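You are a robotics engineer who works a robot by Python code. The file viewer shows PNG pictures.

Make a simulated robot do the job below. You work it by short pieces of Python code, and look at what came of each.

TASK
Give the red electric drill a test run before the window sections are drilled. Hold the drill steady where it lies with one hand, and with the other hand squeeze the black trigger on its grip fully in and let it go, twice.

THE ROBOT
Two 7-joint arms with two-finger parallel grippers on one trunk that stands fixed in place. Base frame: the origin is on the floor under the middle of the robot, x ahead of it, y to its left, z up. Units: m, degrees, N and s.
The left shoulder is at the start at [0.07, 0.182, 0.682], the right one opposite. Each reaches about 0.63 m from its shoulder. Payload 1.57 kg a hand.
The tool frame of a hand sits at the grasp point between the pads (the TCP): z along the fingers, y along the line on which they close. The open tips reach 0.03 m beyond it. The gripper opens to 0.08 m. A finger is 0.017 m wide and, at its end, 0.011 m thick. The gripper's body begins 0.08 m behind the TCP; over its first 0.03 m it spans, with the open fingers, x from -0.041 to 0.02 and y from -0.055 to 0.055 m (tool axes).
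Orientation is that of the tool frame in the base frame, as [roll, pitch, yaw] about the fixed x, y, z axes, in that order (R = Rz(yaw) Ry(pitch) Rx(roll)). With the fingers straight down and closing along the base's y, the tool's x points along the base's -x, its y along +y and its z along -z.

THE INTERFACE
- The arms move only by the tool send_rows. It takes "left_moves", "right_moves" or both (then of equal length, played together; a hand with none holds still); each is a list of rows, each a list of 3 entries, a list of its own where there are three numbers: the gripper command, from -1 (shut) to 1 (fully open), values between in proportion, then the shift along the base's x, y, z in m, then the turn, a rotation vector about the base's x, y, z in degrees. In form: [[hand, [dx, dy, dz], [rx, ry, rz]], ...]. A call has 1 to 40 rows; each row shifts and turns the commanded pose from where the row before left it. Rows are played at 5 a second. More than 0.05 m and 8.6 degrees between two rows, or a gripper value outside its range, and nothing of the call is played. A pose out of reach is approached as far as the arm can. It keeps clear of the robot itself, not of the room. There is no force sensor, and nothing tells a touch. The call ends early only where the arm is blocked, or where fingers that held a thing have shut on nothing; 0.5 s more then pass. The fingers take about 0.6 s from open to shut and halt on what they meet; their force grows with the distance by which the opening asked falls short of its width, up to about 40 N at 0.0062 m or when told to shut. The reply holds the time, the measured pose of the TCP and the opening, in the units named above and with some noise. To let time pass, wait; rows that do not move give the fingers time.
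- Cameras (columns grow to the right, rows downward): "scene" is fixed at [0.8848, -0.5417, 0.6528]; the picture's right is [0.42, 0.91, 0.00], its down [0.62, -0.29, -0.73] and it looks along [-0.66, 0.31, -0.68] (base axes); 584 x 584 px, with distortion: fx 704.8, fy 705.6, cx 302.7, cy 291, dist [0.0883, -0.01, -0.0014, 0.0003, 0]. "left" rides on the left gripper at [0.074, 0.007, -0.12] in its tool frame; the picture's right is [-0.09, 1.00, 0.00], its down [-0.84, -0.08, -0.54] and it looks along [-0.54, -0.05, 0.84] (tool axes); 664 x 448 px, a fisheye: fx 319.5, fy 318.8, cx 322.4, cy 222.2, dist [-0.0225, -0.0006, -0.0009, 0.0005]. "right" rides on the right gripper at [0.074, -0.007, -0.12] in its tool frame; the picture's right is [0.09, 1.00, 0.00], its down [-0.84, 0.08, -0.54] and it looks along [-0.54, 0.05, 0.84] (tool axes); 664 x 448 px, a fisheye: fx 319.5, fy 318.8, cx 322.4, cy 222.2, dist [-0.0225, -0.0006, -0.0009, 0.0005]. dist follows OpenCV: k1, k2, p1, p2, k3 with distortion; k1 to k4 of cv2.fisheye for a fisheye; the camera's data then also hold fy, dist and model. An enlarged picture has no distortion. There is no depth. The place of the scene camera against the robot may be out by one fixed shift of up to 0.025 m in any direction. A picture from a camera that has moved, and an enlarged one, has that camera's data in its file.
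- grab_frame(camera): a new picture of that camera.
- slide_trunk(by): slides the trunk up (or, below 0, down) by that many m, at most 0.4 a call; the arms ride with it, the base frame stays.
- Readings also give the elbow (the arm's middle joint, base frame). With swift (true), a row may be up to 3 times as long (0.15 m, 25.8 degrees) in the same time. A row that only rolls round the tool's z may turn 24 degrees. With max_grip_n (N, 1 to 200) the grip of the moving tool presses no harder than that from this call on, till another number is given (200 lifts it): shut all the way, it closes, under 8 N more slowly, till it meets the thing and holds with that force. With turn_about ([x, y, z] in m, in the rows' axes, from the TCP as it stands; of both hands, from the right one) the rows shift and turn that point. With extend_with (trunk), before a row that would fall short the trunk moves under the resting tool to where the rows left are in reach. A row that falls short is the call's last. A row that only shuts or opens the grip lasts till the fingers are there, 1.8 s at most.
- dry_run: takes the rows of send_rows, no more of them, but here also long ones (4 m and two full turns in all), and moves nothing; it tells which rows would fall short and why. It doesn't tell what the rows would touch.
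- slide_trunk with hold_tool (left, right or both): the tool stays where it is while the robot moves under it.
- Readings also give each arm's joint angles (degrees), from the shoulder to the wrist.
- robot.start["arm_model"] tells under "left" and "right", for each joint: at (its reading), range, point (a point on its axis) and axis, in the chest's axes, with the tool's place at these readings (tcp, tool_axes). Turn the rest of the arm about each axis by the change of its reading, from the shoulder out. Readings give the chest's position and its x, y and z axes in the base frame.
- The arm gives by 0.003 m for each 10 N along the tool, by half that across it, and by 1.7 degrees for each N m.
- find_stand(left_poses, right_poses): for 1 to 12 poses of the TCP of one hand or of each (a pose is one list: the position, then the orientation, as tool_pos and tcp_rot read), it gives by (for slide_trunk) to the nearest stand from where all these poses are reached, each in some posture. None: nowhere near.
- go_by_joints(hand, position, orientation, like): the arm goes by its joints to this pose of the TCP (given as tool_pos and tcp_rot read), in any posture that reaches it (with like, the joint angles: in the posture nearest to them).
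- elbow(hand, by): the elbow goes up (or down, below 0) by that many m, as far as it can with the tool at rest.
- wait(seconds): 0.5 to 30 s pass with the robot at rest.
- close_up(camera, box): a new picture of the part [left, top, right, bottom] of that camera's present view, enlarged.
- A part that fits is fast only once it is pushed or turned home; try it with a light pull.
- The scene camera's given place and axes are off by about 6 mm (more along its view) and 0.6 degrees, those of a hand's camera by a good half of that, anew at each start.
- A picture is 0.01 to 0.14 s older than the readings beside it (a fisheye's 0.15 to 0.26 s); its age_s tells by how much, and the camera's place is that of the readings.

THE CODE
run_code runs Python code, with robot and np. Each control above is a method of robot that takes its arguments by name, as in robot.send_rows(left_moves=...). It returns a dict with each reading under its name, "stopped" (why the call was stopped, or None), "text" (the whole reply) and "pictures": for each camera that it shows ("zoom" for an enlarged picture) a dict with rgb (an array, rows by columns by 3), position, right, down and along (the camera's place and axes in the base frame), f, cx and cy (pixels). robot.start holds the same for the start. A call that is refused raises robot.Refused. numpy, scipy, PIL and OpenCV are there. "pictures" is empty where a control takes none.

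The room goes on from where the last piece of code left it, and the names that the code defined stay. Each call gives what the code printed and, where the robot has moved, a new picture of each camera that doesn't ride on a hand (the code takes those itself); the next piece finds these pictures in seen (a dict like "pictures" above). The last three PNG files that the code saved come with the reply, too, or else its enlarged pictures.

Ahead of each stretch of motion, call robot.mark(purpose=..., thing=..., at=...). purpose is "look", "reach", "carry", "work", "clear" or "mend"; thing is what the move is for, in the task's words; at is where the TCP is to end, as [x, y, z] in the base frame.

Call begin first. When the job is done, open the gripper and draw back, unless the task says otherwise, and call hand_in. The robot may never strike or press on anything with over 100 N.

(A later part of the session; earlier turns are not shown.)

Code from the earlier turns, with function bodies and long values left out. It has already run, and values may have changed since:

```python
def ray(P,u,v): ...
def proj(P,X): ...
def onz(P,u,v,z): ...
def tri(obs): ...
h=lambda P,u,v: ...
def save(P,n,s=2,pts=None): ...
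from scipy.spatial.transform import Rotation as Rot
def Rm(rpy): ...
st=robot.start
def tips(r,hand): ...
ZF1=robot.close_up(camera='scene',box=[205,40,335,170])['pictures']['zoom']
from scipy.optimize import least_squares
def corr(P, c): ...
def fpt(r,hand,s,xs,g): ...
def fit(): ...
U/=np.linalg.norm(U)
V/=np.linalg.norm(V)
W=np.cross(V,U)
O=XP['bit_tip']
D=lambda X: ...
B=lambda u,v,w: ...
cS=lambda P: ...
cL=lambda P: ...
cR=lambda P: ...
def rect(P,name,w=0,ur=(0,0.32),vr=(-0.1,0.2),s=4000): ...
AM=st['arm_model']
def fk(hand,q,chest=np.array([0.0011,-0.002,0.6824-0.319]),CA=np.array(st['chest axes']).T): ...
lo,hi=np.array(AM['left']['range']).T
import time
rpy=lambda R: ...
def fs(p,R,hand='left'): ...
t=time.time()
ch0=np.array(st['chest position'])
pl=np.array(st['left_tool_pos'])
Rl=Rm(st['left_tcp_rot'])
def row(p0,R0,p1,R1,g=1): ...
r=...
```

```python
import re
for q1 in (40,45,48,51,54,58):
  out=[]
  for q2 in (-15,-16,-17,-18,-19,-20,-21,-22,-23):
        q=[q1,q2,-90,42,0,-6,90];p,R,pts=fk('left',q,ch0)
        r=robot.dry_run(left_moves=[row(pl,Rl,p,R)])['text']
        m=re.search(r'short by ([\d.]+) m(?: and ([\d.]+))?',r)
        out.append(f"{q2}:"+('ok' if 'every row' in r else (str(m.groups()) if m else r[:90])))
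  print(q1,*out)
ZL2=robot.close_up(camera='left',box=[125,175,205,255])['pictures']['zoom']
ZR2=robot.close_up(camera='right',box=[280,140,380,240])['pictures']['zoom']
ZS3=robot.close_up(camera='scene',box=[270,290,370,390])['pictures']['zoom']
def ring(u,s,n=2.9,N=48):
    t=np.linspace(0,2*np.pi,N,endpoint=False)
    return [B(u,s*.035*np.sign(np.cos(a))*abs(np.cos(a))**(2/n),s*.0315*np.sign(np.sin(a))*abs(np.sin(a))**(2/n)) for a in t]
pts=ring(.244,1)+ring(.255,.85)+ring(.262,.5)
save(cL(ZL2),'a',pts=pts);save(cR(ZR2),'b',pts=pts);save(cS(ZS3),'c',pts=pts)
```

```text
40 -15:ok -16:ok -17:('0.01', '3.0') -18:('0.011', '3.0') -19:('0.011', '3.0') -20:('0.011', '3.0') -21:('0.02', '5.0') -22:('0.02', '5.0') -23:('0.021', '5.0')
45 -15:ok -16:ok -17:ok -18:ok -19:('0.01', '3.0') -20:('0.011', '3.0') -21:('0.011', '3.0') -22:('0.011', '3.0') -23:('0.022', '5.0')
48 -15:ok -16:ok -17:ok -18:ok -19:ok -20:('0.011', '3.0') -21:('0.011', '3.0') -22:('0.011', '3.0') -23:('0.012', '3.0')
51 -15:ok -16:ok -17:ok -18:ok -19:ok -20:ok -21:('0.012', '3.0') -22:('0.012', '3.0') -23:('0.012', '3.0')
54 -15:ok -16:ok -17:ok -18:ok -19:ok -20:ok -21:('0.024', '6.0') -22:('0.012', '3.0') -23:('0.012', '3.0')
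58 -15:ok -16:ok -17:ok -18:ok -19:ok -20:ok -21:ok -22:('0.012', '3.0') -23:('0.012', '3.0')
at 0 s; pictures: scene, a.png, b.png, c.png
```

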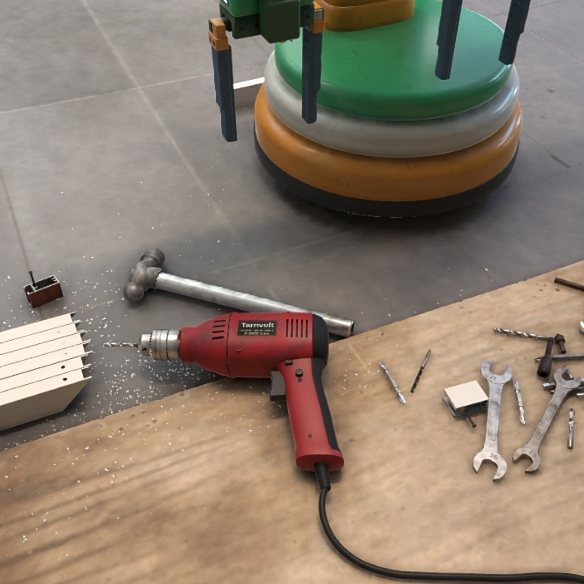

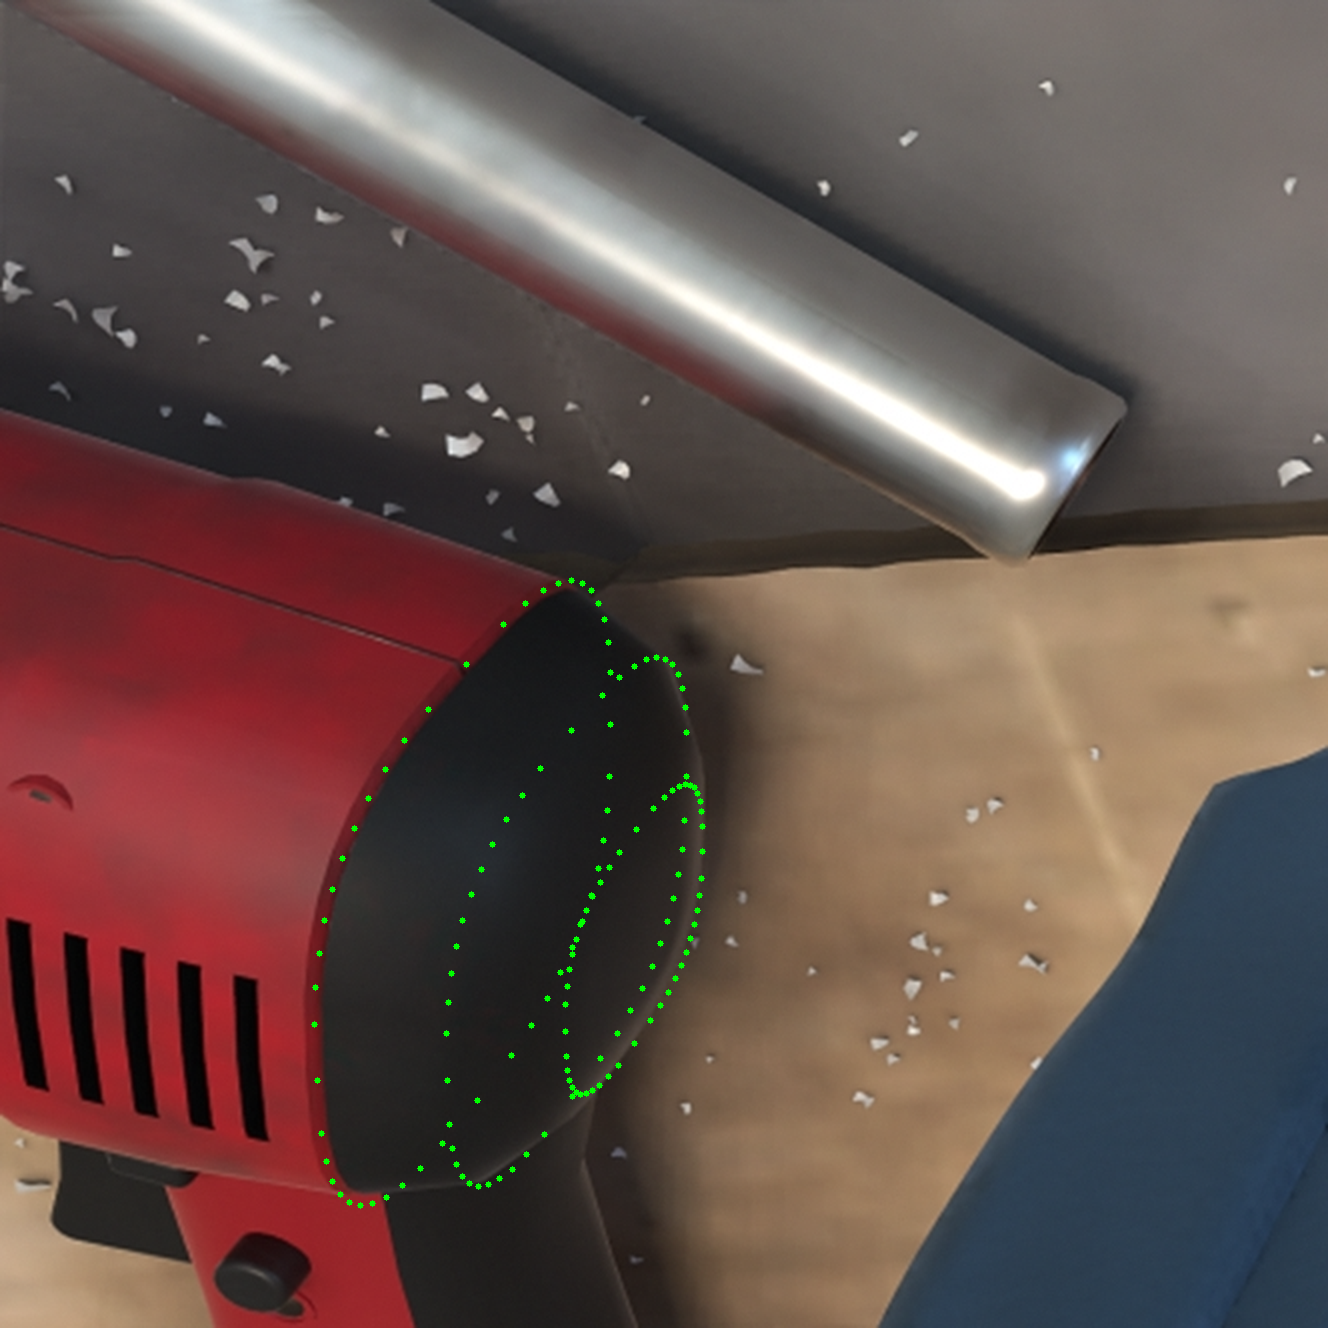

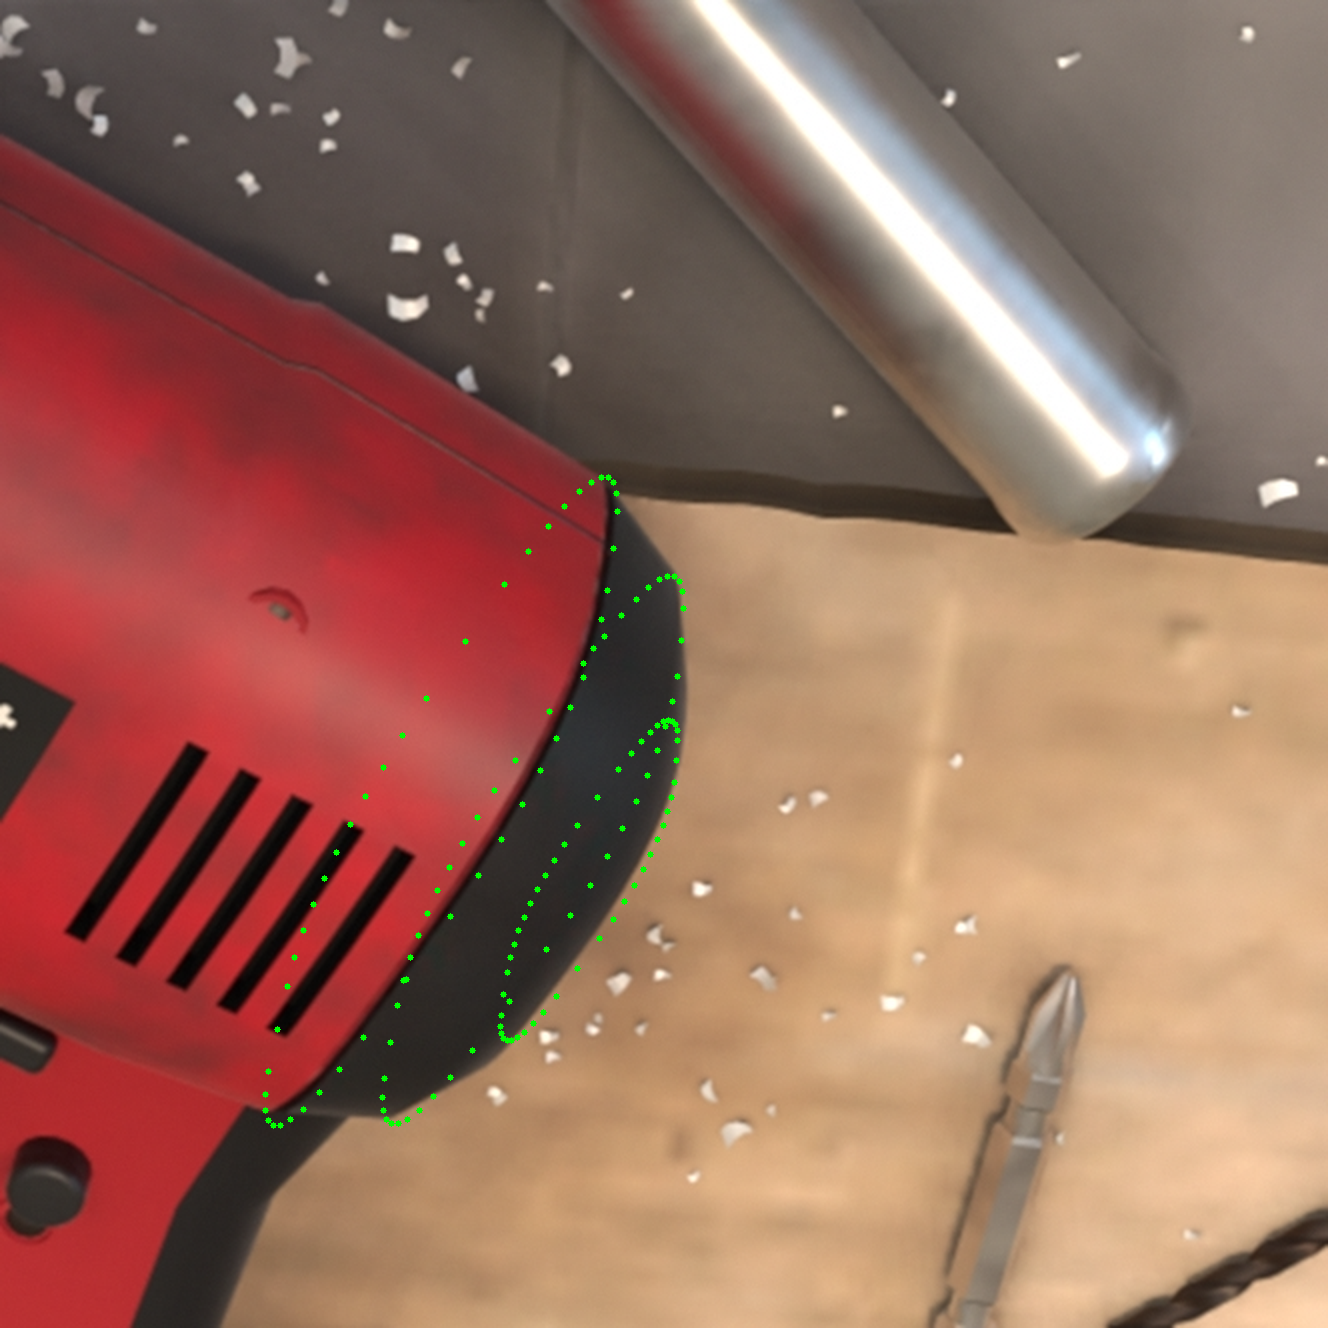

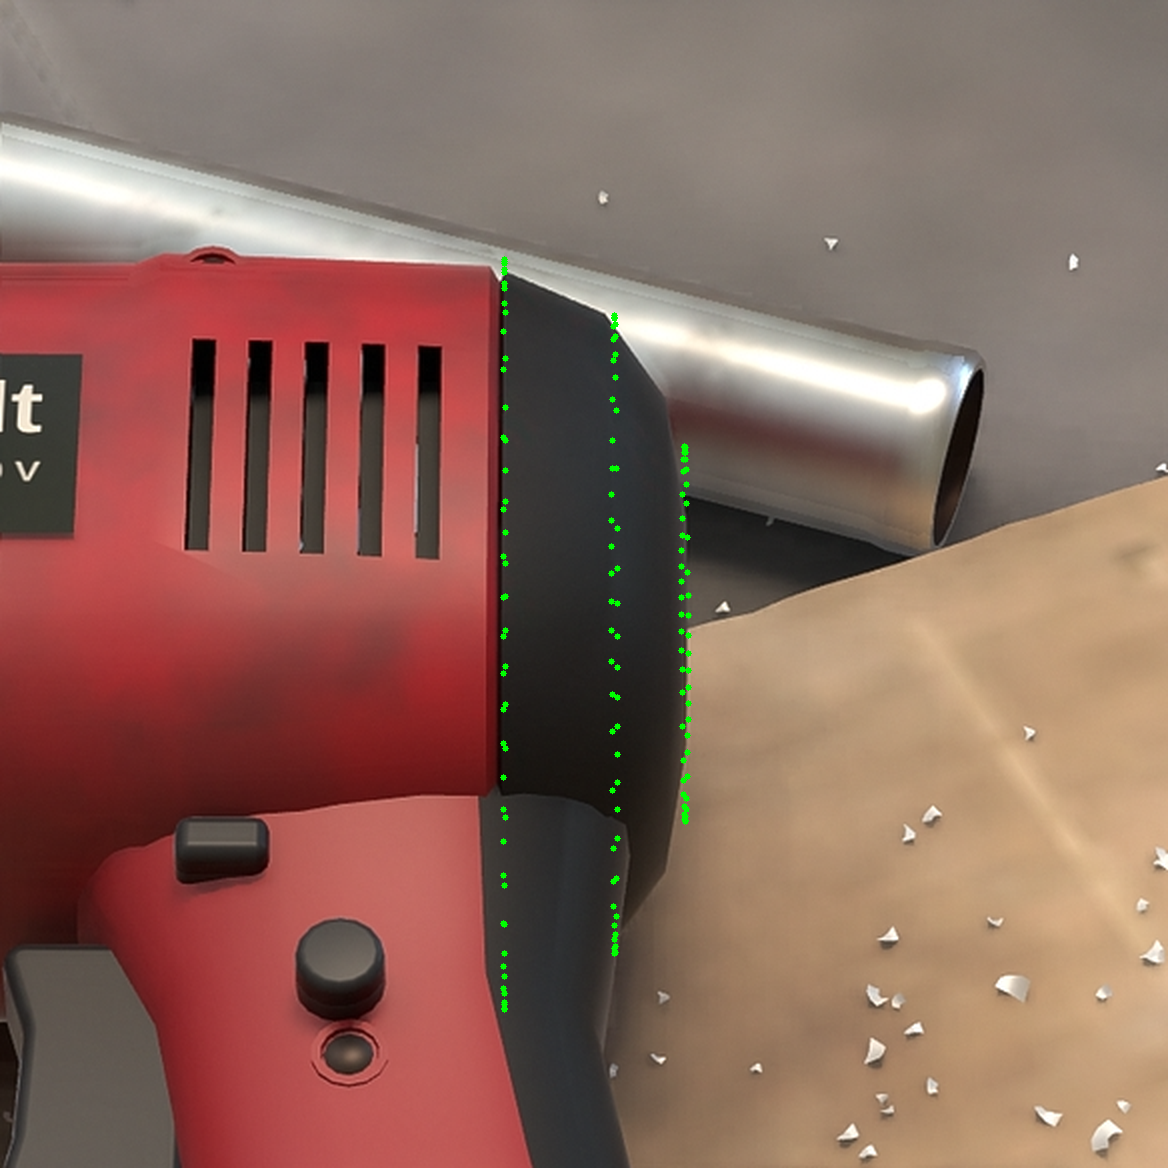

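```python
prof=[(.16,.97),(.2425,.975),(.254,.85),(.260,.63),(.2622,.3),(.2625,.01)]
def surf(n=2.9):
    P=[];N=[]
    th=np.linspace(0,2*np.pi,240,endpoint=False)
    rr=(abs(np.cos(th))**n+abs(np.sin(th))**n)**(-1/n)
    cv,cw=.0355*rr*np.cos(th),.032*rr*np.sin(th)
    tv,tw=np.roll(cv,-1)-np.roll(cv,1),np.roll(cw,-1)-np.roll(cw,1)
    for (u0,s0),(u1,s1) in zip(prof,prof[1:]):
        k=int(np.hypot(u1-u0,(s1-s0)*.035)/.0008)+1
        for a in np.arange(k)/k:
            u=u0+a*(u1-u0);s=s0+a*(s1-s0)
            P.append(np.stack([u+0*cv,s*cv,s*cw],1))
            nn=np.cross(np.stack([0*cv,tv,tw],1),np.stack([u1-u0+0*cv,(s1-s0)*cv,(s1-s0)*cw],1));N.append(nn/np.linalg.norm(nn,axis=1)[:,None])
    M=np.stack([U,V,W]);return O+np.concatenate(P)@M,np.concatenate(N)@M
SP,SN=surf()
def frame(z,roll):
    z=z/np.linalg.norm(z);x=np.array([0,0,1.])-z*z[2];x/=np.linalg.norm(x)
    return np.stack([x,np.cross(z,x),z],1)@Rot.from_euler('z',roll,degrees=True).as_matrix()
def pinch(p,R,sh=np.zeros(3)):
    L=(SP+sh-p)@R;m=np.where((abs(L[:,0])<=.0082)&(L[:,2]<=.0293))[0]
    if len(m)<3:return None
    a=m[L[m,1].argmax()];b=m[L[m,1].argmin()];d=SP[a]-SP[b];d/=np.linalg.norm(d)
    return dict(w=L[a,1]-L[b,1],off=(L[a,1]+L[b,1])/2,ang=np.degrees(np.arccos([SN[a]@d,-SN[b]@d])),a=D(SP[a]),b=D(SP[b]),na=SN[a],nb=SN[b],depth=.0293-L[m,2].min())
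for q1,q2 in [(40,-16.3),(45,-18.3),(48,-19.3),(51,-20.1),(54,-20.7),(58,-21.3)]:
    E=fk('left',[q1,q2,-90,42,0,-6,0])[2][3];d=np.linalg.norm(SP-E,axis=1);print(q1,q2,E,'depth',.4421-d.min(),D(SP[d.argmin()]),SP[d.argmin()])
E=fk('left',[50,-19.8,-90,42,0,-6,0])[2][3];X0=SP[np.linalg.norm(SP-E,axis=1).argmin()];R0_=frame(X0-E,0)
for extra in (0,.005,.01,.015,.025):
  for roll in (0,30,60,90,120,150):
    best=None
    for a in np.arange(-.02,.021,.002):
        Rr=frame(X0-E,roll);b=0
        for it in range(3):
            R=frame(X0+a*Rr[:,0]+b*Rr[:,1]-E,roll);p=E+R[:,2]*(.4128+extra);r=pinch(p,R)
            if r is None:break
            b+=r['off']
        if r and r['w']>.01 and (best is None or r['ang'].max()<best['ang'].max()):best=r
    if best:print(extra,roll,'w %.3f depth %.4f'%(best['w'],best['depth']),best['ang'].round(0),best['a'],best['b'],'nz',best['na'][2].round(2),best['nb'][2].round(2))
```

```text
40 -16.3 [0.2011 0.0985 0.2075] depth -0.0003843731326345079 [ 0.254  -0.0286  0.014 ] [ 0.3555 -0.289   0.0597]
45 -18.3 [0.2121 0.0914 0.2216] depth 0.0045165855371127606 [ 0.254  -0.0283  0.0147] [ 0.3558 -0.2892  0.0604]
48 -19.3 [0.2181 0.0879 0.2302] depth 0.006203510977821791 [ 0.254  -0.028   0.0155] [ 0.3561 -0.2894  0.0611]
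51 -20.1 [0.2238 0.0852 0.239 ] depth 0.006889765750752619 [ 0.254  -0.0277  0.0162] [ 0.3565 -0.2895  0.0618]
54 -20.7 [0.2293 0.0831 0.2478] depth 0.006621634167325363 [ 0.254  -0.0277  0.0162] [ 0.3565 -0.2895  0.0618]
58 -21.3 [0.2361 0.0811 0.2597] depth 0.005074006467998937 [ 0.254  -0.0273  0.0169] [ 0.3569 -0.2897  0.0625]
0 0 w 0.031 depth 0.0067 [49. 49.] [ 0.2393 -0.0337  0.0126] [ 0.26   -0.0115  0.0191] nz 0.31 0.21
0 30 w 0.030 depth 0.0058 [51. 53.] [ 0.2401 -0.0342  0.01  ] [ 0.2549 -0.0133  0.0251] nz 0.23 0.64
0 60 w 0.035 depth 0.0047 [59. 57.] [ 0.2533 -0.0302 -0.0081] [ 0.2582 -0.0121  0.0213] nz 0.0 0.64
0 90 w 0.038 depth 0.0062 [66. 52.] [ 0.254  -0.0298 -0.0087] [ 0.2439 -0.0221  0.0274] nz 0.0 0.88
0 120 w 0.035 depth 0.0065 [56. 48.] [ 0.26   -0.0222 -0.0048] [ 0.2393 -0.0286  0.0232] nz 0.02 0.75
0 150 w 0.028 depth 0.0059 [51. 49.] [ 0.2609 -0.0132  0.0132] [ 0.2401 -0.0272  0.0246] nz 0.17 0.81
0.005 0 w 0.040 depth 0.0112 [46. 45.] [ 0.2338 -0.0345  0.0066] [ 0.2622 -0.0066  0.0087] nz 0.16 0.05
0.005 30 w 0.043 depth 0.0117 [46. 46.] [ 0.2362 -0.0346  0.0008] [ 0.2568 -0.0049  0.0239] nz 0.11 0.66
0.005 60 w 0.049 depth 0.0117 [50. 35.] [ 0.2475 -0.0312 -0.0143] [ 0.2533 -0.0064  0.0273] nz -0.17 0.95
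0.005 90 w 0.049 depth 0.0112 [48. 32.] [ 0.2533 -0.0276 -0.0171] [ 0.2393 -0.0187  0.0293] nz -0.35 0.98
0.005 120 w 0.047 depth 0.0102 [50. 48.] [ 0.26   -0.0196 -0.0136] [ 0.2314 -0.0286  0.0232] nz -0.06 0.75
0.005 150 w 0.042 depth 0.0117 [44. 48.] [ 0.2622 -0.0088  0.0035] [ 0.2314 -0.0292  0.0225] nz 0.03 0.71
0.01 0 w 0.049 depth 0.0162 [45. 45.] [ 0.2274 -0.0346  0.0033] [0.2623 0.0002 0.0075] nz 0.12 0.05
0.01 30 w 0.055 depth 0.0167 [41. 44.] [ 0.2346 -0.0341 -0.01  ] [0.2595 0.0036 0.0207] nz -0.02 0.66
0.01 60 w 0.056 depth 0.0167 [33. 33.] [ 0.2417 -0.0317 -0.0186] [ 0.2482 -0.0025  0.0292] nz -0.34 0.95
0.01 90 w 0.056 depth 0.0168 [27. 25.] [ 0.2526 -0.0235 -0.0224] [ 0.2369 -0.013   0.0305] nz -0.64 1.0
0.01 120 w 0.057 depth 0.0167 [32. 40.] [ 0.2595 -0.0149 -0.0185] [ 0.2266 -0.0241  0.0268] nz -0.5 0.91
0.01 150 w 0.053 depth 0.0167 [43. 48.] [ 0.2622 -0.0069 -0.0077] [ 0.2235 -0.0298  0.0217] nz -0.0 0.68
0.015 0 w 0.053 depth 0.0190 [45. 44.] [ 0.225  -0.0344 -0.0066] [ 0.2624  0.0029 -0.0024] nz 0.05 -0.0
0.015 30 w 0.063 depth 0.0204 [37. 37.] [ 0.229  -0.0335 -0.0134] [0.2595 0.0105 0.0199] nz -0.13 0.61
0.015 60 w 0.064 depth 0.0202 [13. 30.] [ 0.2417 -0.0273 -0.0246] [0.2533 0.0081 0.0272] nz -0.67 0.93
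0.015 90 w 0.060 depth 0.0212 [17. 24.] [ 0.2482 -0.0218 -0.0256] [ 0.2306 -0.0111  0.0308] nz -0.76 1.0
0.015 120 w 0.063 depth 0.0193 [25. 41.] [ 0.2558 -0.0135 -0.0239] [ 0.2187 -0.0249  0.0263] nz -0.57 0.89
0.015 150 w 0.062 depth 0.0217 [41. 48.] [ 0.2623  0.0017 -0.0053] [ 0.2163 -0.0292  0.0225] nz -0.01 0.71
0.025 0 w 0.070 depth 0.0290 [45. 35.] [ 0.2124 -0.0342 -0.0091] [ 0.2613  0.015  -0.0052] nz -0.0 -0.03
0.025 30 w 0.072 depth 0.0291 [29. 25.] [ 0.2235 -0.0298 -0.0217] [0.2582 0.0213 0.0156] nz -0.51 0.31
0.025 60 w 0.070 depth 0.0313 [14. 21.] [ 0.2306 -0.0241 -0.0268] [0.2468 0.0169 0.0281] nz -0.8 0.88
0.025 90 w 0.065 depth 0.0317 [ 5. 20.] [ 0.2425 -0.0149 -0.0302] [ 0.225  -0.0018  0.0312] nz -0.89 0.99
0.025 120 w 0.072 depth 0.0317 [17. 36.] [ 0.2545 -0.0015 -0.0267] [ 0.2124 -0.0149  0.0302] nz -0.63 1.0
0.025 150 w 0.081 depth 0.0317 [32. 48.] [ 0.261   0.0114 -0.0134] [ 0.2012 -0.0292  0.0224] nz -0.15 0.71
at 0 s; pictures: none, as the robot has not moved
```

```python
E_=[(cL(ZL2),[(440,5),(1050,363),(300,180),(950,517)]),(cR(ZR2),[(860,5),(1130,315),(552,5),(985,470)]),(cS(ZS3),[(5,113),(900,338),(700,498),(880,542)])]
rays=[ray(*h(P,*p)) for P,ps in E_ for p in ps]
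def f(x):
    a=np.array([x[0],-.25,x[1]]);b=np.array([x[2],-.33,x[3]]);t=(b-a)/np.linalg.norm(b-a)
    return [abs((o-a)@np.cross(d,t))/np.linalg.norm(np.cross(d,t))-x[4] for o,d in rays]
s=least_squares(f,[.34,.012,.275,.012,.011]);print(s.x,s.fun*1000)
Ha=np.array([s.x[0],-.25,s.x[1]]);Hb=np.array([s.x[2],-.33,s.x[3]]);Hr=s.x[4];Ht=(Hb-Ha)/np.linalg.norm(Hb-Ha)
He=onz(*h(cS(ZS3),960,455),Ha[2]);print('end',He,D(He));He=Ha+Ht*((He-Ha)@Ht)
print('board edge',onz(*h(cR(ZR2),700,500),.009),onz(*h(cR(ZR2),1300,563),.009))
# finger profile: outer edge of the right hand's +y finger in its front plane
pr=np.array(st['right_tool_pos']);Rr0=Rm(st['right_tcp_rot'])
for uv in [(1000,715),(1004,620),(1008,460),(1038,438),(1044,300),(1050,10)]:
    o,d=ray(*h(cS(ZF1),*uv));o=(o-pr)@Rr0;d=d@Rr0;print(o+d*(-.0075-o[0])/d[0])
def hdist(X):
    s_=(X-He)@Ht;rad=np.linalg.norm(X-He-s_[:,None]*Ht,axis=1)-Hr
    return np.where(s_>0,rad,np.hypot(np.maximum(rad,0),s_))
def fingerpts(p,R,w,sides=(1,-1)):
    L=[[x,s*(w/2+(.011 if z>-.006 else .016 if z>-.04 else .018)),z] for s in sides for x in(-.0075,-.004,0,.004,.0075) for z in np.arange(-.08,.0301,.002)]
    return p+np.array(L)@R.T
print('drill-hammer gap',hdist(SP).min())
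for sh in ([0,.012,0],[0,.017,0],[-.005,.016,0],[.005,.02,0]):
  sh=np.array(sh);print('shift',sh,'gap',hdist(SP+sh).min().round(4))
  for roll in (30,45,60,75,90,105,120):
    best=None
    for a in np.arange(-.02,.021,.002):
        Rr=frame(X0-E,roll);b=0
        for it in range(3):
            R=frame(X0+sh+a*Rr[:,0]+b*Rr[:,1]-E,roll);p=E+R[:,2]*.4128;r=pinch(p,R,sh)
            if r is None:break
            b+=r['off']
        if r and r['w']>.01 and (best is None or r['ang'].max()<best['ang'].max()):
            best=r;fp=fingerpts(p,R,r['w']);best['h']=hdist(fp).min();best['z']=fp[:,2].min()
    if best:print('  ',roll,'w %.3f depth %.4f hammer %.4f zmin %.4f'%(best['w'],best['depth'],best['h'],best['z']),best['ang'].round(0),best['a'],best['b'])
```

```text
[0.3372 0.0108 0.2629 0.0136 0.011 ] [ 0.5945 -1.0038  1.0386 -0.24    0.4376  0.2087 -0.2905 -0.5273 -0.1685
 -0.2701  0.2162  0.0046]
end [ 0.3462 -0.2405  0.0108] [ 0.2928 -0.0526 -0.0385]
board edge [ 0.355  -0.2836  0.009 ] [ 0.3565 -0.2183  0.009 ]
[-0.0075  0.0513  0.0277]
[-0.0075  0.0515  0.0151]
[-0.0075  0.0516 -0.0056]
[-0.0075  0.0554 -0.0076]
[-0.0075  0.0557 -0.0247]
[-0.0075  0.0555 -0.0592]
drill-hammer gap 0.02909006436182282
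shift [0.    0.012 0.   ] gap 0.0217
   30 w 0.055 depth 0.0170 hammer 0.0152 zmin 0.0288 [40. 43.] [ 0.2346 -0.034  -0.0109] [0.2591 0.0037 0.0212]
   45 w 0.055 depth 0.0170 hammer 0.0137 zmin 0.0272 [42. 39.] [ 0.2354 -0.0339 -0.0117] [0.2526 0.0008 0.0277]
   60 w 0.057 depth 0.0170 hammer 0.0061 zmin 0.0182 [32. 34.] [ 0.2417 -0.0317 -0.0186] [ 0.249  -0.0017  0.0289]
   75 w 0.056 depth 0.0149 hammer 0.0021 zmin 0.0096 [24. 32.] [ 0.2526 -0.0235 -0.0224] [ 0.249  -0.0017  0.0289]
   90 w 0.056 depth 0.0171 hammer 0.0010 zmin 0.0127 [27. 27.] [ 0.2526 -0.0235 -0.0224] [ 0.2346 -0.014   0.0304]
   105 w 0.055 depth 0.0171 hammer 0.0097 zmin 0.0155 [33. 29.] [ 0.2586 -0.0163 -0.0191] [ 0.2338 -0.0149  0.0302]
   120 w 0.057 depth 0.0170 hammer 0.0151 zmin 0.0173 [31. 40.] [ 0.2595 -0.0149 -0.0185] [ 0.2258 -0.0241  0.0268]
shift [0.    0.017 0.   ] gap 0.0187
   30 w 0.062 depth 0.0206 hammer 0.0042 zmin 0.0175 [37. 39.] [ 0.2298 -0.0335 -0.0134] [0.2591 0.0095 0.0207]
   45 w 0.062 depth 0.0212 hammer 0.0082 zmin 0.0219 [33. 36.] [ 0.233  -0.0325 -0.0169] [0.2526 0.0065 0.0276]
   60 w 0.063 depth 0.0203 hammer -0.0021 zmin 0.0073 [15. 31.] [ 0.2417 -0.0279 -0.0239] [0.2533 0.0073 0.0273]
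   75 w 0.060 depth 0.0213 hammer 0.0006 zmin 0.0109 [26. 24.] [ 0.2432 -0.027  -0.0244] [ 0.2385 -0.0036  0.0312]
   90 w 0.060 depth 0.0213 hammer -0.0014 zmin 0.0096 [14. 22.] [ 0.2511 -0.0203 -0.0251] [ 0.2346 -0.0073  0.0311]
   105 w 0.058 depth 0.0212 hammer 0.0106 zmin 0.0128 [26. 27.] [ 0.2582 -0.0121 -0.0213] [ 0.2322 -0.0101  0.0309]
   120 w 0.062 depth 0.0213 hammer 0.0165 zmin 0.0149 [21. 38.] [ 0.2595 -0.0099 -0.0201] [ 0.2219 -0.0206  0.0286]
shift [-0.005  0.016  0.   ] gap 0.016
   30 w 0.063 depth 0.0213 hammer 0.0024 zmin 0.0171 [35. 38.] [ 0.2298 -0.0333 -0.0143] [0.2591 0.0108 0.0204]
   45 w 0.064 depth 0.0219 hammer 0.0053 zmin 0.0201 [28. 35.] [ 0.2338 -0.0317 -0.0186] [0.2533 0.0089 0.0272]
   60 w 0.063 depth 0.0220 hammer -0.0010 zmin 0.0114 [31. 31.] [ 0.2425 -0.0273 -0.0246] [0.2504 0.0067 0.0283]
   75 w 0.060 depth 0.0213 hammer -0.0006 zmin 0.0118 [23. 24.] [ 0.2417 -0.0279 -0.0239] [ 0.2354 -0.0055  0.0311]
   90 w 0.060 depth 0.0212 hammer 0.0002 zmin 0.0090 [ 8. 21.] [ 0.2533 -0.0173 -0.0255] [ 0.2369 -0.0046  0.0312]
   105 w 0.057 depth 0.0206 hammer 0.0105 zmin 0.0138 [25. 27.] [ 0.2595 -0.0093 -0.0202] [ 0.2338 -0.0073  0.0311]
   120 w 0.063 depth 0.0220 hammer 0.0126 zmin 0.0142 [20. 38.] [ 0.2595 -0.0086 -0.0203] [ 0.2211 -0.0206  0.0286]
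shift [0.005 0.02  0.   ] gap 0.0202
   30 w 0.063 depth 0.0216 hammer 0.0045 zmin 0.0166 [38. 37.] [ 0.2274 -0.0337 -0.0126] [0.2591 0.0102 0.0206]
   45 w 0.063 depth 0.0222 hammer 0.0085 zmin 0.0210 [31. 36.] [ 0.2322 -0.0321 -0.0177] [0.2533 0.0073 0.0273]
   60 w 0.064 depth 0.0212 hammer -0.0016 zmin 0.0066 [15. 31.] [ 0.2401 -0.0279 -0.0239] [0.2533 0.0081 0.0272]
   75 w 0.061 depth 0.0223 hammer 0.0010 zmin 0.0104 [24. 23.] [ 0.2425 -0.0265 -0.0252] [ 0.2377 -0.0036  0.0312]
   90 w 0.060 depth 0.0212 hammer 0.0047 zmin 0.0090 [ 8. 20.] [ 0.2533 -0.0173 -0.0255] [ 0.2393 -0.0018  0.0312]
   105 w 0.057 depth 0.0207 hammer 0.0187 zmin 0.0139 [25. 26.] [ 0.2595 -0.0093 -0.0202] [ 0.2346 -0.0064  0.0311]
   120 w 0.063 depth 0.0222 hammer 0.0210 zmin 0.0144 [20. 38.] [ 0.2591 -0.0095 -0.0207] [ 0.2211 -0.0197  0.0289]
at 0 s; pictures: none, as the robot has not moved
```

```python
def best_pinch(E,sh,roll,reach=.4128):
    best=None
    for a in np.arange(-.012,.0121,.001):
        Rr=frame(X0-E,roll);b=0
        for it in range(3):
            R=frame(X0+sh+a*Rr[:,0]+b*Rr[:,1]-E,roll);p=E+R[:,2]*reach;r=pinch(p,R,sh)
            if r is None:break
            b+=r['off']
        if r and r['w']>.01 and (best is None or r['w']>best['w']):
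            best=r;fp=fingerpts(p,R,r['w']);best.update(h=hdist(fp).min(),z=fp[:,2].min(),p=p,R=R)
    return best
g=best_pinch(E,np.array([0,.015,0]),103);print(g)
RL=g['R'];pLg=g['p'];pLh=pLg-RL[:,2]*.045+np.array([0,0,.02])
def rframe(rot,lean):
    a=np.arctan2(U[1],U[0])+np.radians(rot);y=np.array([np.cos(a),np.sin(a),0]);z=np.array([0,0,-1.]);x=np.cross(y,z)
    z=z*np.cos(np.radians(lean))-x*np.sin(np.radians(lean));return np.stack([np.cross(y,z),y,z],1)
RRn=rframe(10.5,6);print(RRn, RRn[:,1]@V)
cN=B(.2395,.092,0);pRn=cN-RRn[:,2]*.016;pRh=pRn-RRn[:,2]*.075
print(pLh,pRn,pRh)
def path(p0,R0,p1,R1,g0,g1,n):
    t=np.linspace(0,1,n+1);s=t*t*(3-2*t);ds=np.diff(s);rv=Rot.from_matrix(R1@R0.T).as_rotvec(degrees=True)
    return [[float(g0+(g1-g0)*a),[float(x) for x in (p1-p0)*d],[float(x) for x in rv*d]] for d,a in zip(ds,s[1:])]
up=np.array([0,0,1.])
print(np.linalg.norm(Rot.from_matrix(RL@Rl.T).as_rotvec(degrees=True)))
for d in (0,.11):
    pre=[[1,[0,0,d],[0,0,0]]]
    print(robot.dry_run(left_moves=pre+path(pl+d*up,Rl,pLh+.319*up,RL,1,1,14),right_moves=pre+path(pr+d*up,Rr0,pRh+.319*up,RRn,1,1,14))['text'])
print(fs(pRn,RRn,'right')['text'],fs(pLh,RL)['text'])
```

```text
{'w': np.float64(0.06008629768763338), 'off': np.float64(1.1835107431336367e-05), 'ang': array([31.503 , 33.4634]), 'a': array([ 0.254 , -0.0195, -0.0242]), 'b': array([ 0.2258, -0.0197,  0.0289]), 'na': array([ 0.0575,  0.8653, -0.4979]), 'nb': array([-0.2194,  0.083 ,  0.9721]), 'depth': np.float64(0.01838922267149134), 'h': np.float64(-0.0024141551851894344), 'z': np.float64(0.007665956991799512), 'p': array([ 0.3423, -0.2664,  0.0582]), 'R': array([[-0.9535,  0.0774,  0.2913],
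       [-0.2228,  0.4698, -0.8542],
       [-0.203 , -0.8793, -0.4307]])}
[[-0.9596  0.2626  0.1009]
 [ 0.2611  0.9649 -0.0274]
 [-0.1045  0.     -0.9945]] -0.1792468146454976
[ 0.3291 -0.228   0.0976] [ 0.4545 -0.3526  0.0487] [ 0.4469 -0.3505  0.1233]
64.87124827049556
every row is in reach
every row is in reach
by: None by: None
at 0 s; pictures: scene
```

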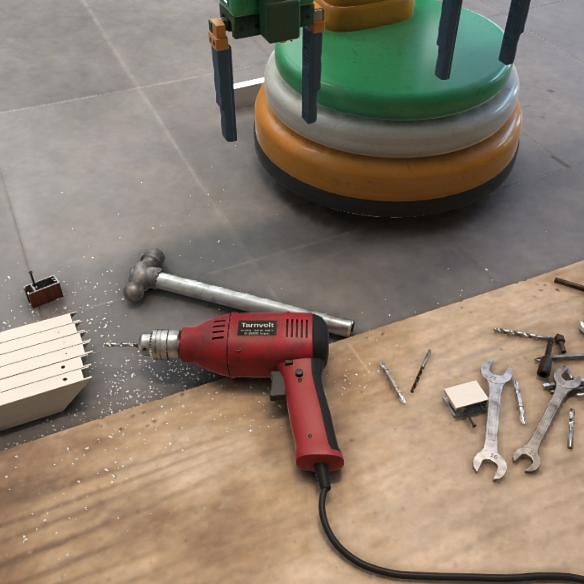

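```python
def ik(hand,p,R,q0,chest=None):
    lo,hi=np.array(AM[hand]['range']).T;q0=np.clip(q0,lo+.01,hi-.01)
    def f(q):
        a,b,_=fk(hand,q) if chest is None else fk(hand,q,chest)
        return np.r_[a-p,.2*Rot.from_matrix(b@R.T).as_rotvec(),1e-5*(q-q0)]
    s=least_squares(f,q0,bounds=(lo,hi));return s.x.round(1),np.linalg.norm(s.fun[:6]).round(4)
for lean in (6,10,14,20,30):
    R=rframe(10.5,lean);p=cN-R[:,2]*.016
    print(lean,fs(p,R,'right')['text'],ik('right',p,R,np.array([50,25,0,50,20,-70,0.])),robot.dry_run(right_moves=[row(pr,Rr0,p+.319*up,R)])['text'])
for back in (0.045,.07,.1):
    print(back,fs(pLg-RL[:,2]*back+.02*up,RL)['text'])
for d in (0,.004,.008,.012):
    print(d,robot.dry_run(left_moves=[row(pl,Rl,pLh+.319*up,RL),row(pLh,RL,pLg+d*RL[:,2],RL)])['text'])
```

```text
6 by: None (array([ 54. ,  26. ,  -3.9,  37.7,  18.5, -87.7,  -2.8]), np.float64(0.0)) every row is in reach
10 by: None (array([ 45.6,  27.2,  -2. ,  51.6,  20.5, -89.4,  -0. ]), np.float64(0.0)) every row is in reach
14 by: -0.3 (array([ 39. ,  27.8,  -0.1,  61.5,  21.4, -88.9,   2. ]), np.float64(0.0)) every row is in reach
20 by: -0.3 (array([ 30.5,  28. ,   2.9,  72.7,  21.7, -86.2,   4.2]), np.float64(0.0)) every row is in reach
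30 by: -0.3 (array([ 18.5,  26.2,   8.1,  85.8,  20. , -78.2,   5.5]), np.float64(0.0)) every row is in reach
0.045 by: None
0.07 by: -0.2
0.1 by: None
0 left hand would fall short: row 2 (row 2: the arm would meet the robot's body; short by 0.01 m and 0.0 degrees; the last pose is in reach with the trunk moved by -0.05 m; with extend_with the robot looks for a place from which the rows are in reach)
0.004 left hand would fall short: row 2 (row 2: the arm would meet the robot's body; short by 0.01 m and 0.0 degrees; the last pose is in reach with the trunk moved by -0.05 m; with extend_with the robot looks for a place from which the rows are in reach)
0.008 left hand would fall short: row 2 (row 2: the arm would meet the robot's body; short by 0.02 m and 0.0 degrees; the last pose is in reach with the trunk moved by -0.05 m; with extend_with the robot looks for a place from which the rows are in reach)
0.012 left hand would fall short: row 2 (row 2: the arm would meet the robot's body; short by 0.023 m and 0.0 degrees; the last pose is in reach with the trunk moved by -0.05 m; with extend_with the robot looks for a place from which the rows are in reach)
at 0 s; pictures: scene
```

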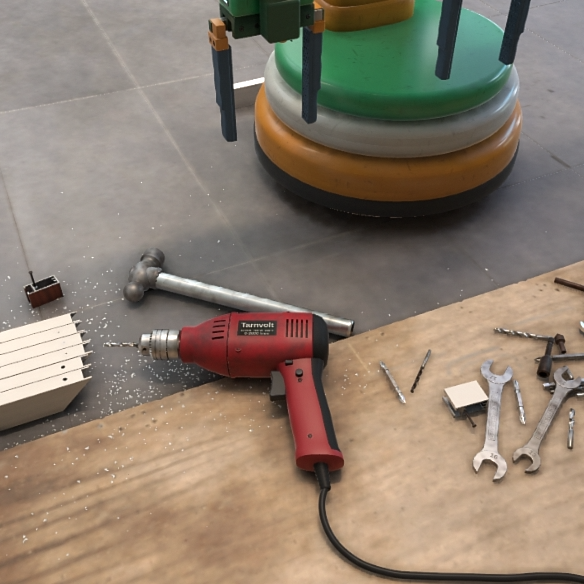

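```python
def zdir(az,el): 
    az,el=np.radians([az,el]);return np.array([np.cos(el)*np.sin(az),-np.cos(el)*np.cos(az),-np.sin(el)])
T0=pLg+RL[:,2]*.0293+np.array([0,0,.003]);print(T0)
def limit(R,T,p_now,R_now,dz):
    a,b=-.03,.015
    for i in range(6):
        d=(a+b)/2;p=T+R[:,2]*(d-.0293)+dz*up;ph=p-R[:,2]*.04+.02*up
        ok=robot.dry_run(left_moves=[row(p_now,R_now,ph,R),row(ph,R,p,R)])['text'].startswith('every')
        if ok:a=d
        else:b=d
    return a
for el in (20,23,26,29):
    for az in (15,18,21):
        R=frame(zdir(az,el),103);d=limit(R,T0,pl,Rl,.319)
        print(el,az,round(d,4),ik('left',T0+R[:,2]*(d-.0293),R,np.array([48,-17,-90,42,0,-6,100.])))
```

```text
[ 0.3508 -0.2914  0.0486]
20 15 -0.0033 (array([ 47.4, -18.2, -98.5,  42.2,  13.3,   5.5, 118.6]), np.float64(0.0))
20 18 -0.0075 (array([ 42.7, -15.3, -91. ,  49.6,  12. ,  -1.5, 111.4]), np.float64(0.0))
20 21 -0.0082 (array([ 37.3, -15. , -84.2,  52.7,   7.2,  -6.2, 107.8]), np.float64(0.0))
23 15 -0.0026 (array([  51.6,  -18.7, -103.4,   44.7,   18.3,    1.6,  120.6]), np.float64(0.0))
23 18 -0.0033 (array([ 46.7, -17.2, -95.5,  48.9,  16.9,  -4.5, 113.2]), np.float64(0.0))
23 21 -0.004 (array([ 41.2, -16.7, -87.9,  52. ,  11.6,  -9.6, 109.4]), np.float64(0.0))
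26 15 -0.0019 (array([  56.2,  -20. , -108.7,   46.1,   24.7,   -1.2,  122.2]), np.float64(0.0))
26 18 -0.0012 (array([ 50.8, -18.7, -99.8,  48.9,  23.5,  -7.4, 113.5]), np.float64(0.0))
26 21 -0.0019 (array([ 44.8, -18. , -91.2,  52. ,  17.3, -13.1, 109.5]), np.float64(0.0))
29 15 -0.0019 (array([  61. ,  -21.7, -114.2,   47.1,   32.2,   -3.3,  123.3]), np.float64(0.0))
29 18 -0.0019 (array([  54.3,  -19.5, -102.4,   50.3,   31.3,  -10.9,  110.9]), np.float64(0.0))
29 21 -0.0026 (array([ 47.9, -18.6, -93.1,  53.2,  23.4, -17.1, 107.8]), np.float64(0.0))
at 0 s; pictures: scene
```

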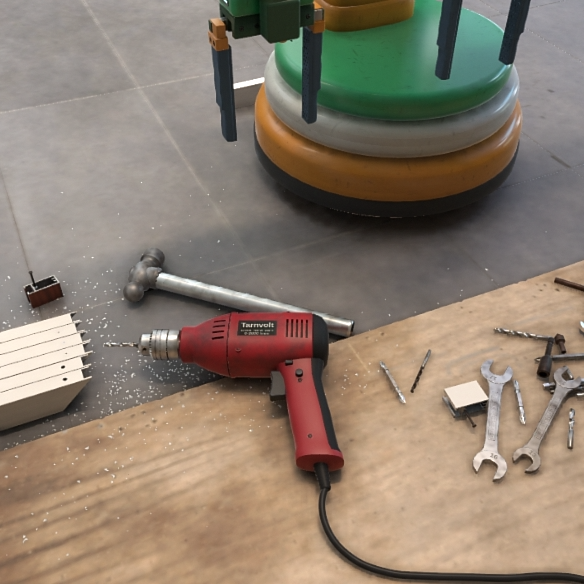

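```python
RL=frame(zdir(19,26),103);pLg=T0+RL[:,2]*(-.002-.0293);pLh=pLg-RL[:,2]*.03+.025*up
RRn=rframe(12,12);pRn=cN-RRn[:,2]*.017;pRh=pRn+.075*up
L3=lambda a:[round(float(x),4) for x in a]
def pose(r,hand):return np.array(r[hand+'_tool_pos']),Rm(r[hand+'_tcp_rot'])
robot.mark(purpose='reach',thing='red electric drill',at=L3(pLh))
r=robot.slide_trunk(by=-.11,hold_tool='both');print(r['text'])
rest=-r['trunk travel left (down, up)'][0]
lm=path(*pose(r,'left'),pLh+rest*up,RL,1,1,13);rm=path(*pose(r,'right'),pRh+rest*up,RRn,1,.8,13)
d=robot.dry_run(left_moves=lm,right_moves=rm);print(d['text'])
if not r['stopped'] and d['text'].startswith('every'):
    r=robot.send_rows(left_moves=lm,right_moves=rm);print(r['text'])
print(pLh+rest*up,pRh+rest*up)
```

```text
clock: 0.5
left_tool_pos: [0.226, -0.026, 0.2858]
left_tcp_rot: [179.9, -0.1, -180.0]
left_width: 0.0797
left_joint angles: [5.9, -7.5, -52.9, 94.0, 0.2, -103.5, 53.3]
left_elbow: [0.1038, 0.1357, 0.472]
left hand out of reach, approached as far as the arm can: row 1
right_tool_pos: [0.253, -0.3057, 0.2877]
right_tcp_rot: [-180.0, -0.2, -179.8]
right_width: 0.0799
right_joint angles: [-13.7, 47.3, -4.2, 106.8, 44.1, -85.1, 15.0]
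right_elbow: [0.0593, -0.3412, 0.5311]
trunk travel left (down, up): [-0.317, 0.623]
chest position: [0.0011, -0.002, 0.6824]
chest axes: [[1.0, 0.0, -0.0011], [0.0, 1.0, 0.0018], [0.0011, -0.0018, 1.0]]
every row is in reach
clock: 4.5
left_tool_pos: [0.3325, -0.239, 0.4164]
left_tcp_rot: [-116.6, 11.7, -166.8]
left_width: 0.0797
left_joint angles: [29.4, -10.1, -65.0, 77.5, 29.0, -34.7, 69.8]
left_elbow: [0.1817, 0.1219, 0.4999]
right_tool_pos: [0.4518, -0.3509, 0.4423]
right_tcp_rot: [-179.8, 12.2, 166.4]
right_width: 0.0711
right_joint angles: [50.6, 40.0, -17.3, 67.7, 39.5, -100.8, 10.8]
right_elbow: [0.2161, -0.3197, 0.5887]
left joints allow a turn about the tool's z of: [360.0, 0.0]
right joints allow a turn about the tool's z of: [210.0, -190.0]
trunk travel left (down, up): [-0.317, 0.623]
chest position: [0.0023, -0.002, 0.6787]
chest axes: [[1.0, 0.0, -0.0025], [0.0, 1.0, 0.0021], [0.0025, -0.0021, 1.0]]
[ 0.3329 -0.2393  0.4175] [ 0.4526 -0.3522  0.4414]
at 4 s; pictures: scene
```

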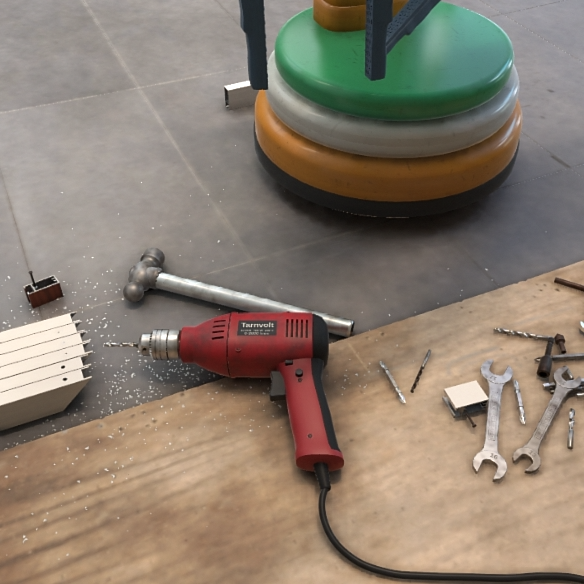

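```python
ZB=robot.close_up(camera='scene',box=[240,0,540,300])['pictures']['zoom']
t=np.linspace(0,2*np.pi,90)
circ=lambda rad,z:[[rad*np.cos(a),rad*np.sin(a),z] for a in t]
save(cS(ZB),'a',pts=circ(.17,.15)+circ(.2,.07)+circ(.2,0.0))
L1=robot.grab_frame(camera='left')['pictures']['left'];R1=robot.grab_frame(camera='right')['pictures']['right']
save(L1,'b',1);save(R1,'c',1)
print(fk('left',r['left_joint angles'],np.array(r['chest position']),np.array(r['chest axes']).T))
```

```text
(array([ 0.3325, -0.2385,  0.4174]), array([[-0.9527,  0.0765,  0.2941],
       [-0.2246,  0.4746, -0.8511],
       [-0.2047, -0.8769, -0.4349]]), array([[ 0.0716,  0.129 ,  0.6784],
       [ 0.0716,  0.1812,  0.6784],
       [ 0.1031,  0.1697,  0.6222],
       [ 0.1834,  0.123 ,  0.4987],
       [ 0.2176,  0.0649,  0.488 ],
       [ 0.2707, -0.0597,  0.5088],
       [ 0.287 , -0.1065,  0.4848]]))
at 4 s; pictures: a.png, b.png, c.png
```

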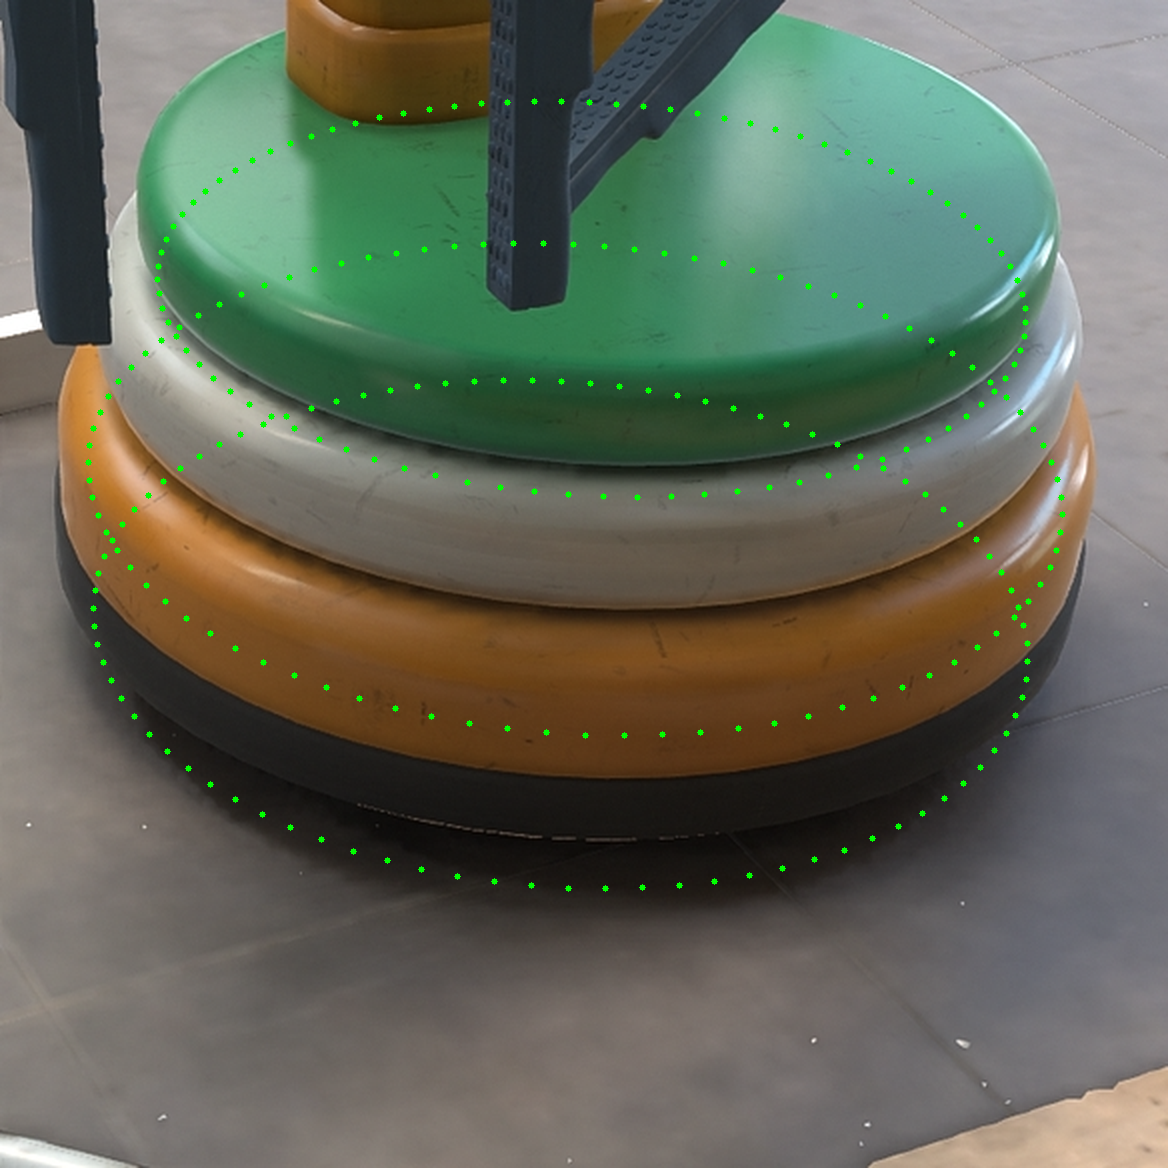

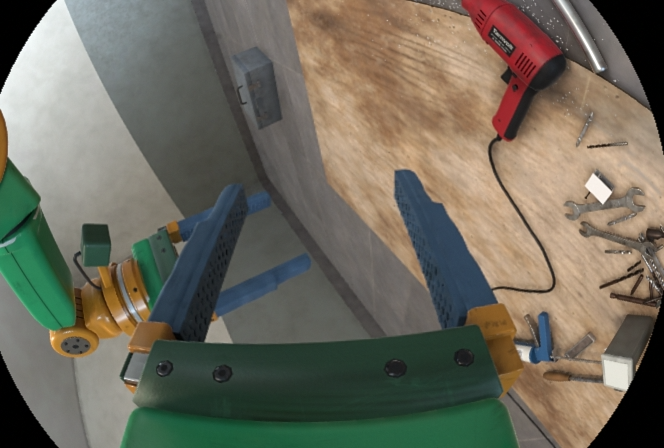

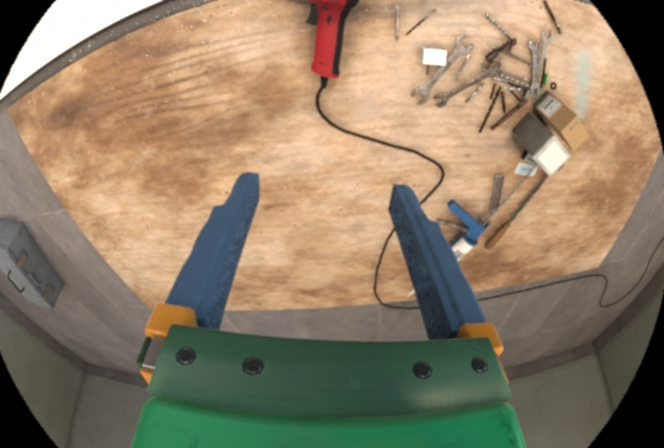

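```python
robot.mark(purpose='reach',thing='red electric drill',at=L3(pLh))
r=robot.elbow(hand='left',by=.06);print(r['text'])
pts=fk('left',r['left_joint angles'],np.array(r['chest position']),np.array(r['chest axes']).T)[2]
rest=-r['trunk travel left (down, up)'][0]
for p in pts[3:]:print(np.hypot(*p[:2]).round(3),(p[2]-rest).round(3))
if np.hypot(*pts[3][:2])>.24 and pts[3][2]-rest>.225 and not r['stopped']:
    r=robot.slide_trunk(by=-rest);print(r['text'])
    L1=robot.grab_frame(camera='left')['pictures']['left'];R1=robot.grab_frame(camera='right')['pictures']['right']
    save(L1,'b',2);save(R1,'c',2)
```

```text
clock: 5.8
left_tool_pos: [0.3326, -0.2389, 0.4161]
left_tcp_rot: [-116.6, 11.8, -166.8]
left_width: 0.0797
left_joint angles: [56.4, -6.1, -98.3, 77.4, 12.0, -23.1, 128.2]
left_elbow: [0.2481, 0.1372, 0.5586]
right_tool_pos: [0.4519, -0.3514, 0.4422]
right_tcp_rot: [-179.8, 12.2, 166.4]
right_width: 0.0711
right_joint angles: [50.7, 40.0, -17.3, 67.5, 39.5, -100.7, 10.7]
right_elbow: [0.2161, -0.3197, 0.5887]
trunk travel left (down, up): [-0.317, 0.623]
chest position: [0.0024, -0.002, 0.6789]
chest axes: [[1.0, 0.0, -0.0026], [0.0, 1.0, 0.0021], [0.0026, -0.0021, 1.0]]
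0.283 0.24
0.279 0.216
0.277 0.192
0.306 0.168
clock: 10.3
left_tool_pos: [0.3322, -0.2391, 0.1008]
left_tcp_rot: [-116.6, 11.7, -166.8]
left_width: 0.0797
left_joint angles: [56.7, -6.4, -98.7, 76.9, 11.8, -22.7, 128.9]
left_elbow: [0.2462, 0.1342, 0.2419]
right_tool_pos: [0.4531, -0.3524, 0.1263]
right_tcp_rot: [-179.8, 12.2, 166.4]
right_width: 0.0711
right_joint angles: [50.7, 40.0, -17.3, 67.3, 39.4, -100.5, 10.5]
right_elbow: [0.2157, -0.3158, 0.2732]
trunk travel left (down, up): [0.0, 0.94]
chest position: [0.001, -0.0003, 0.3628]
chest axes: [[1.0, 0.0, -0.0026], [0.0, 1.0, 0.0021], [0.0026, -0.0021, 1.0]]
at 10 s; pictures: scene, b.png, c.png
```

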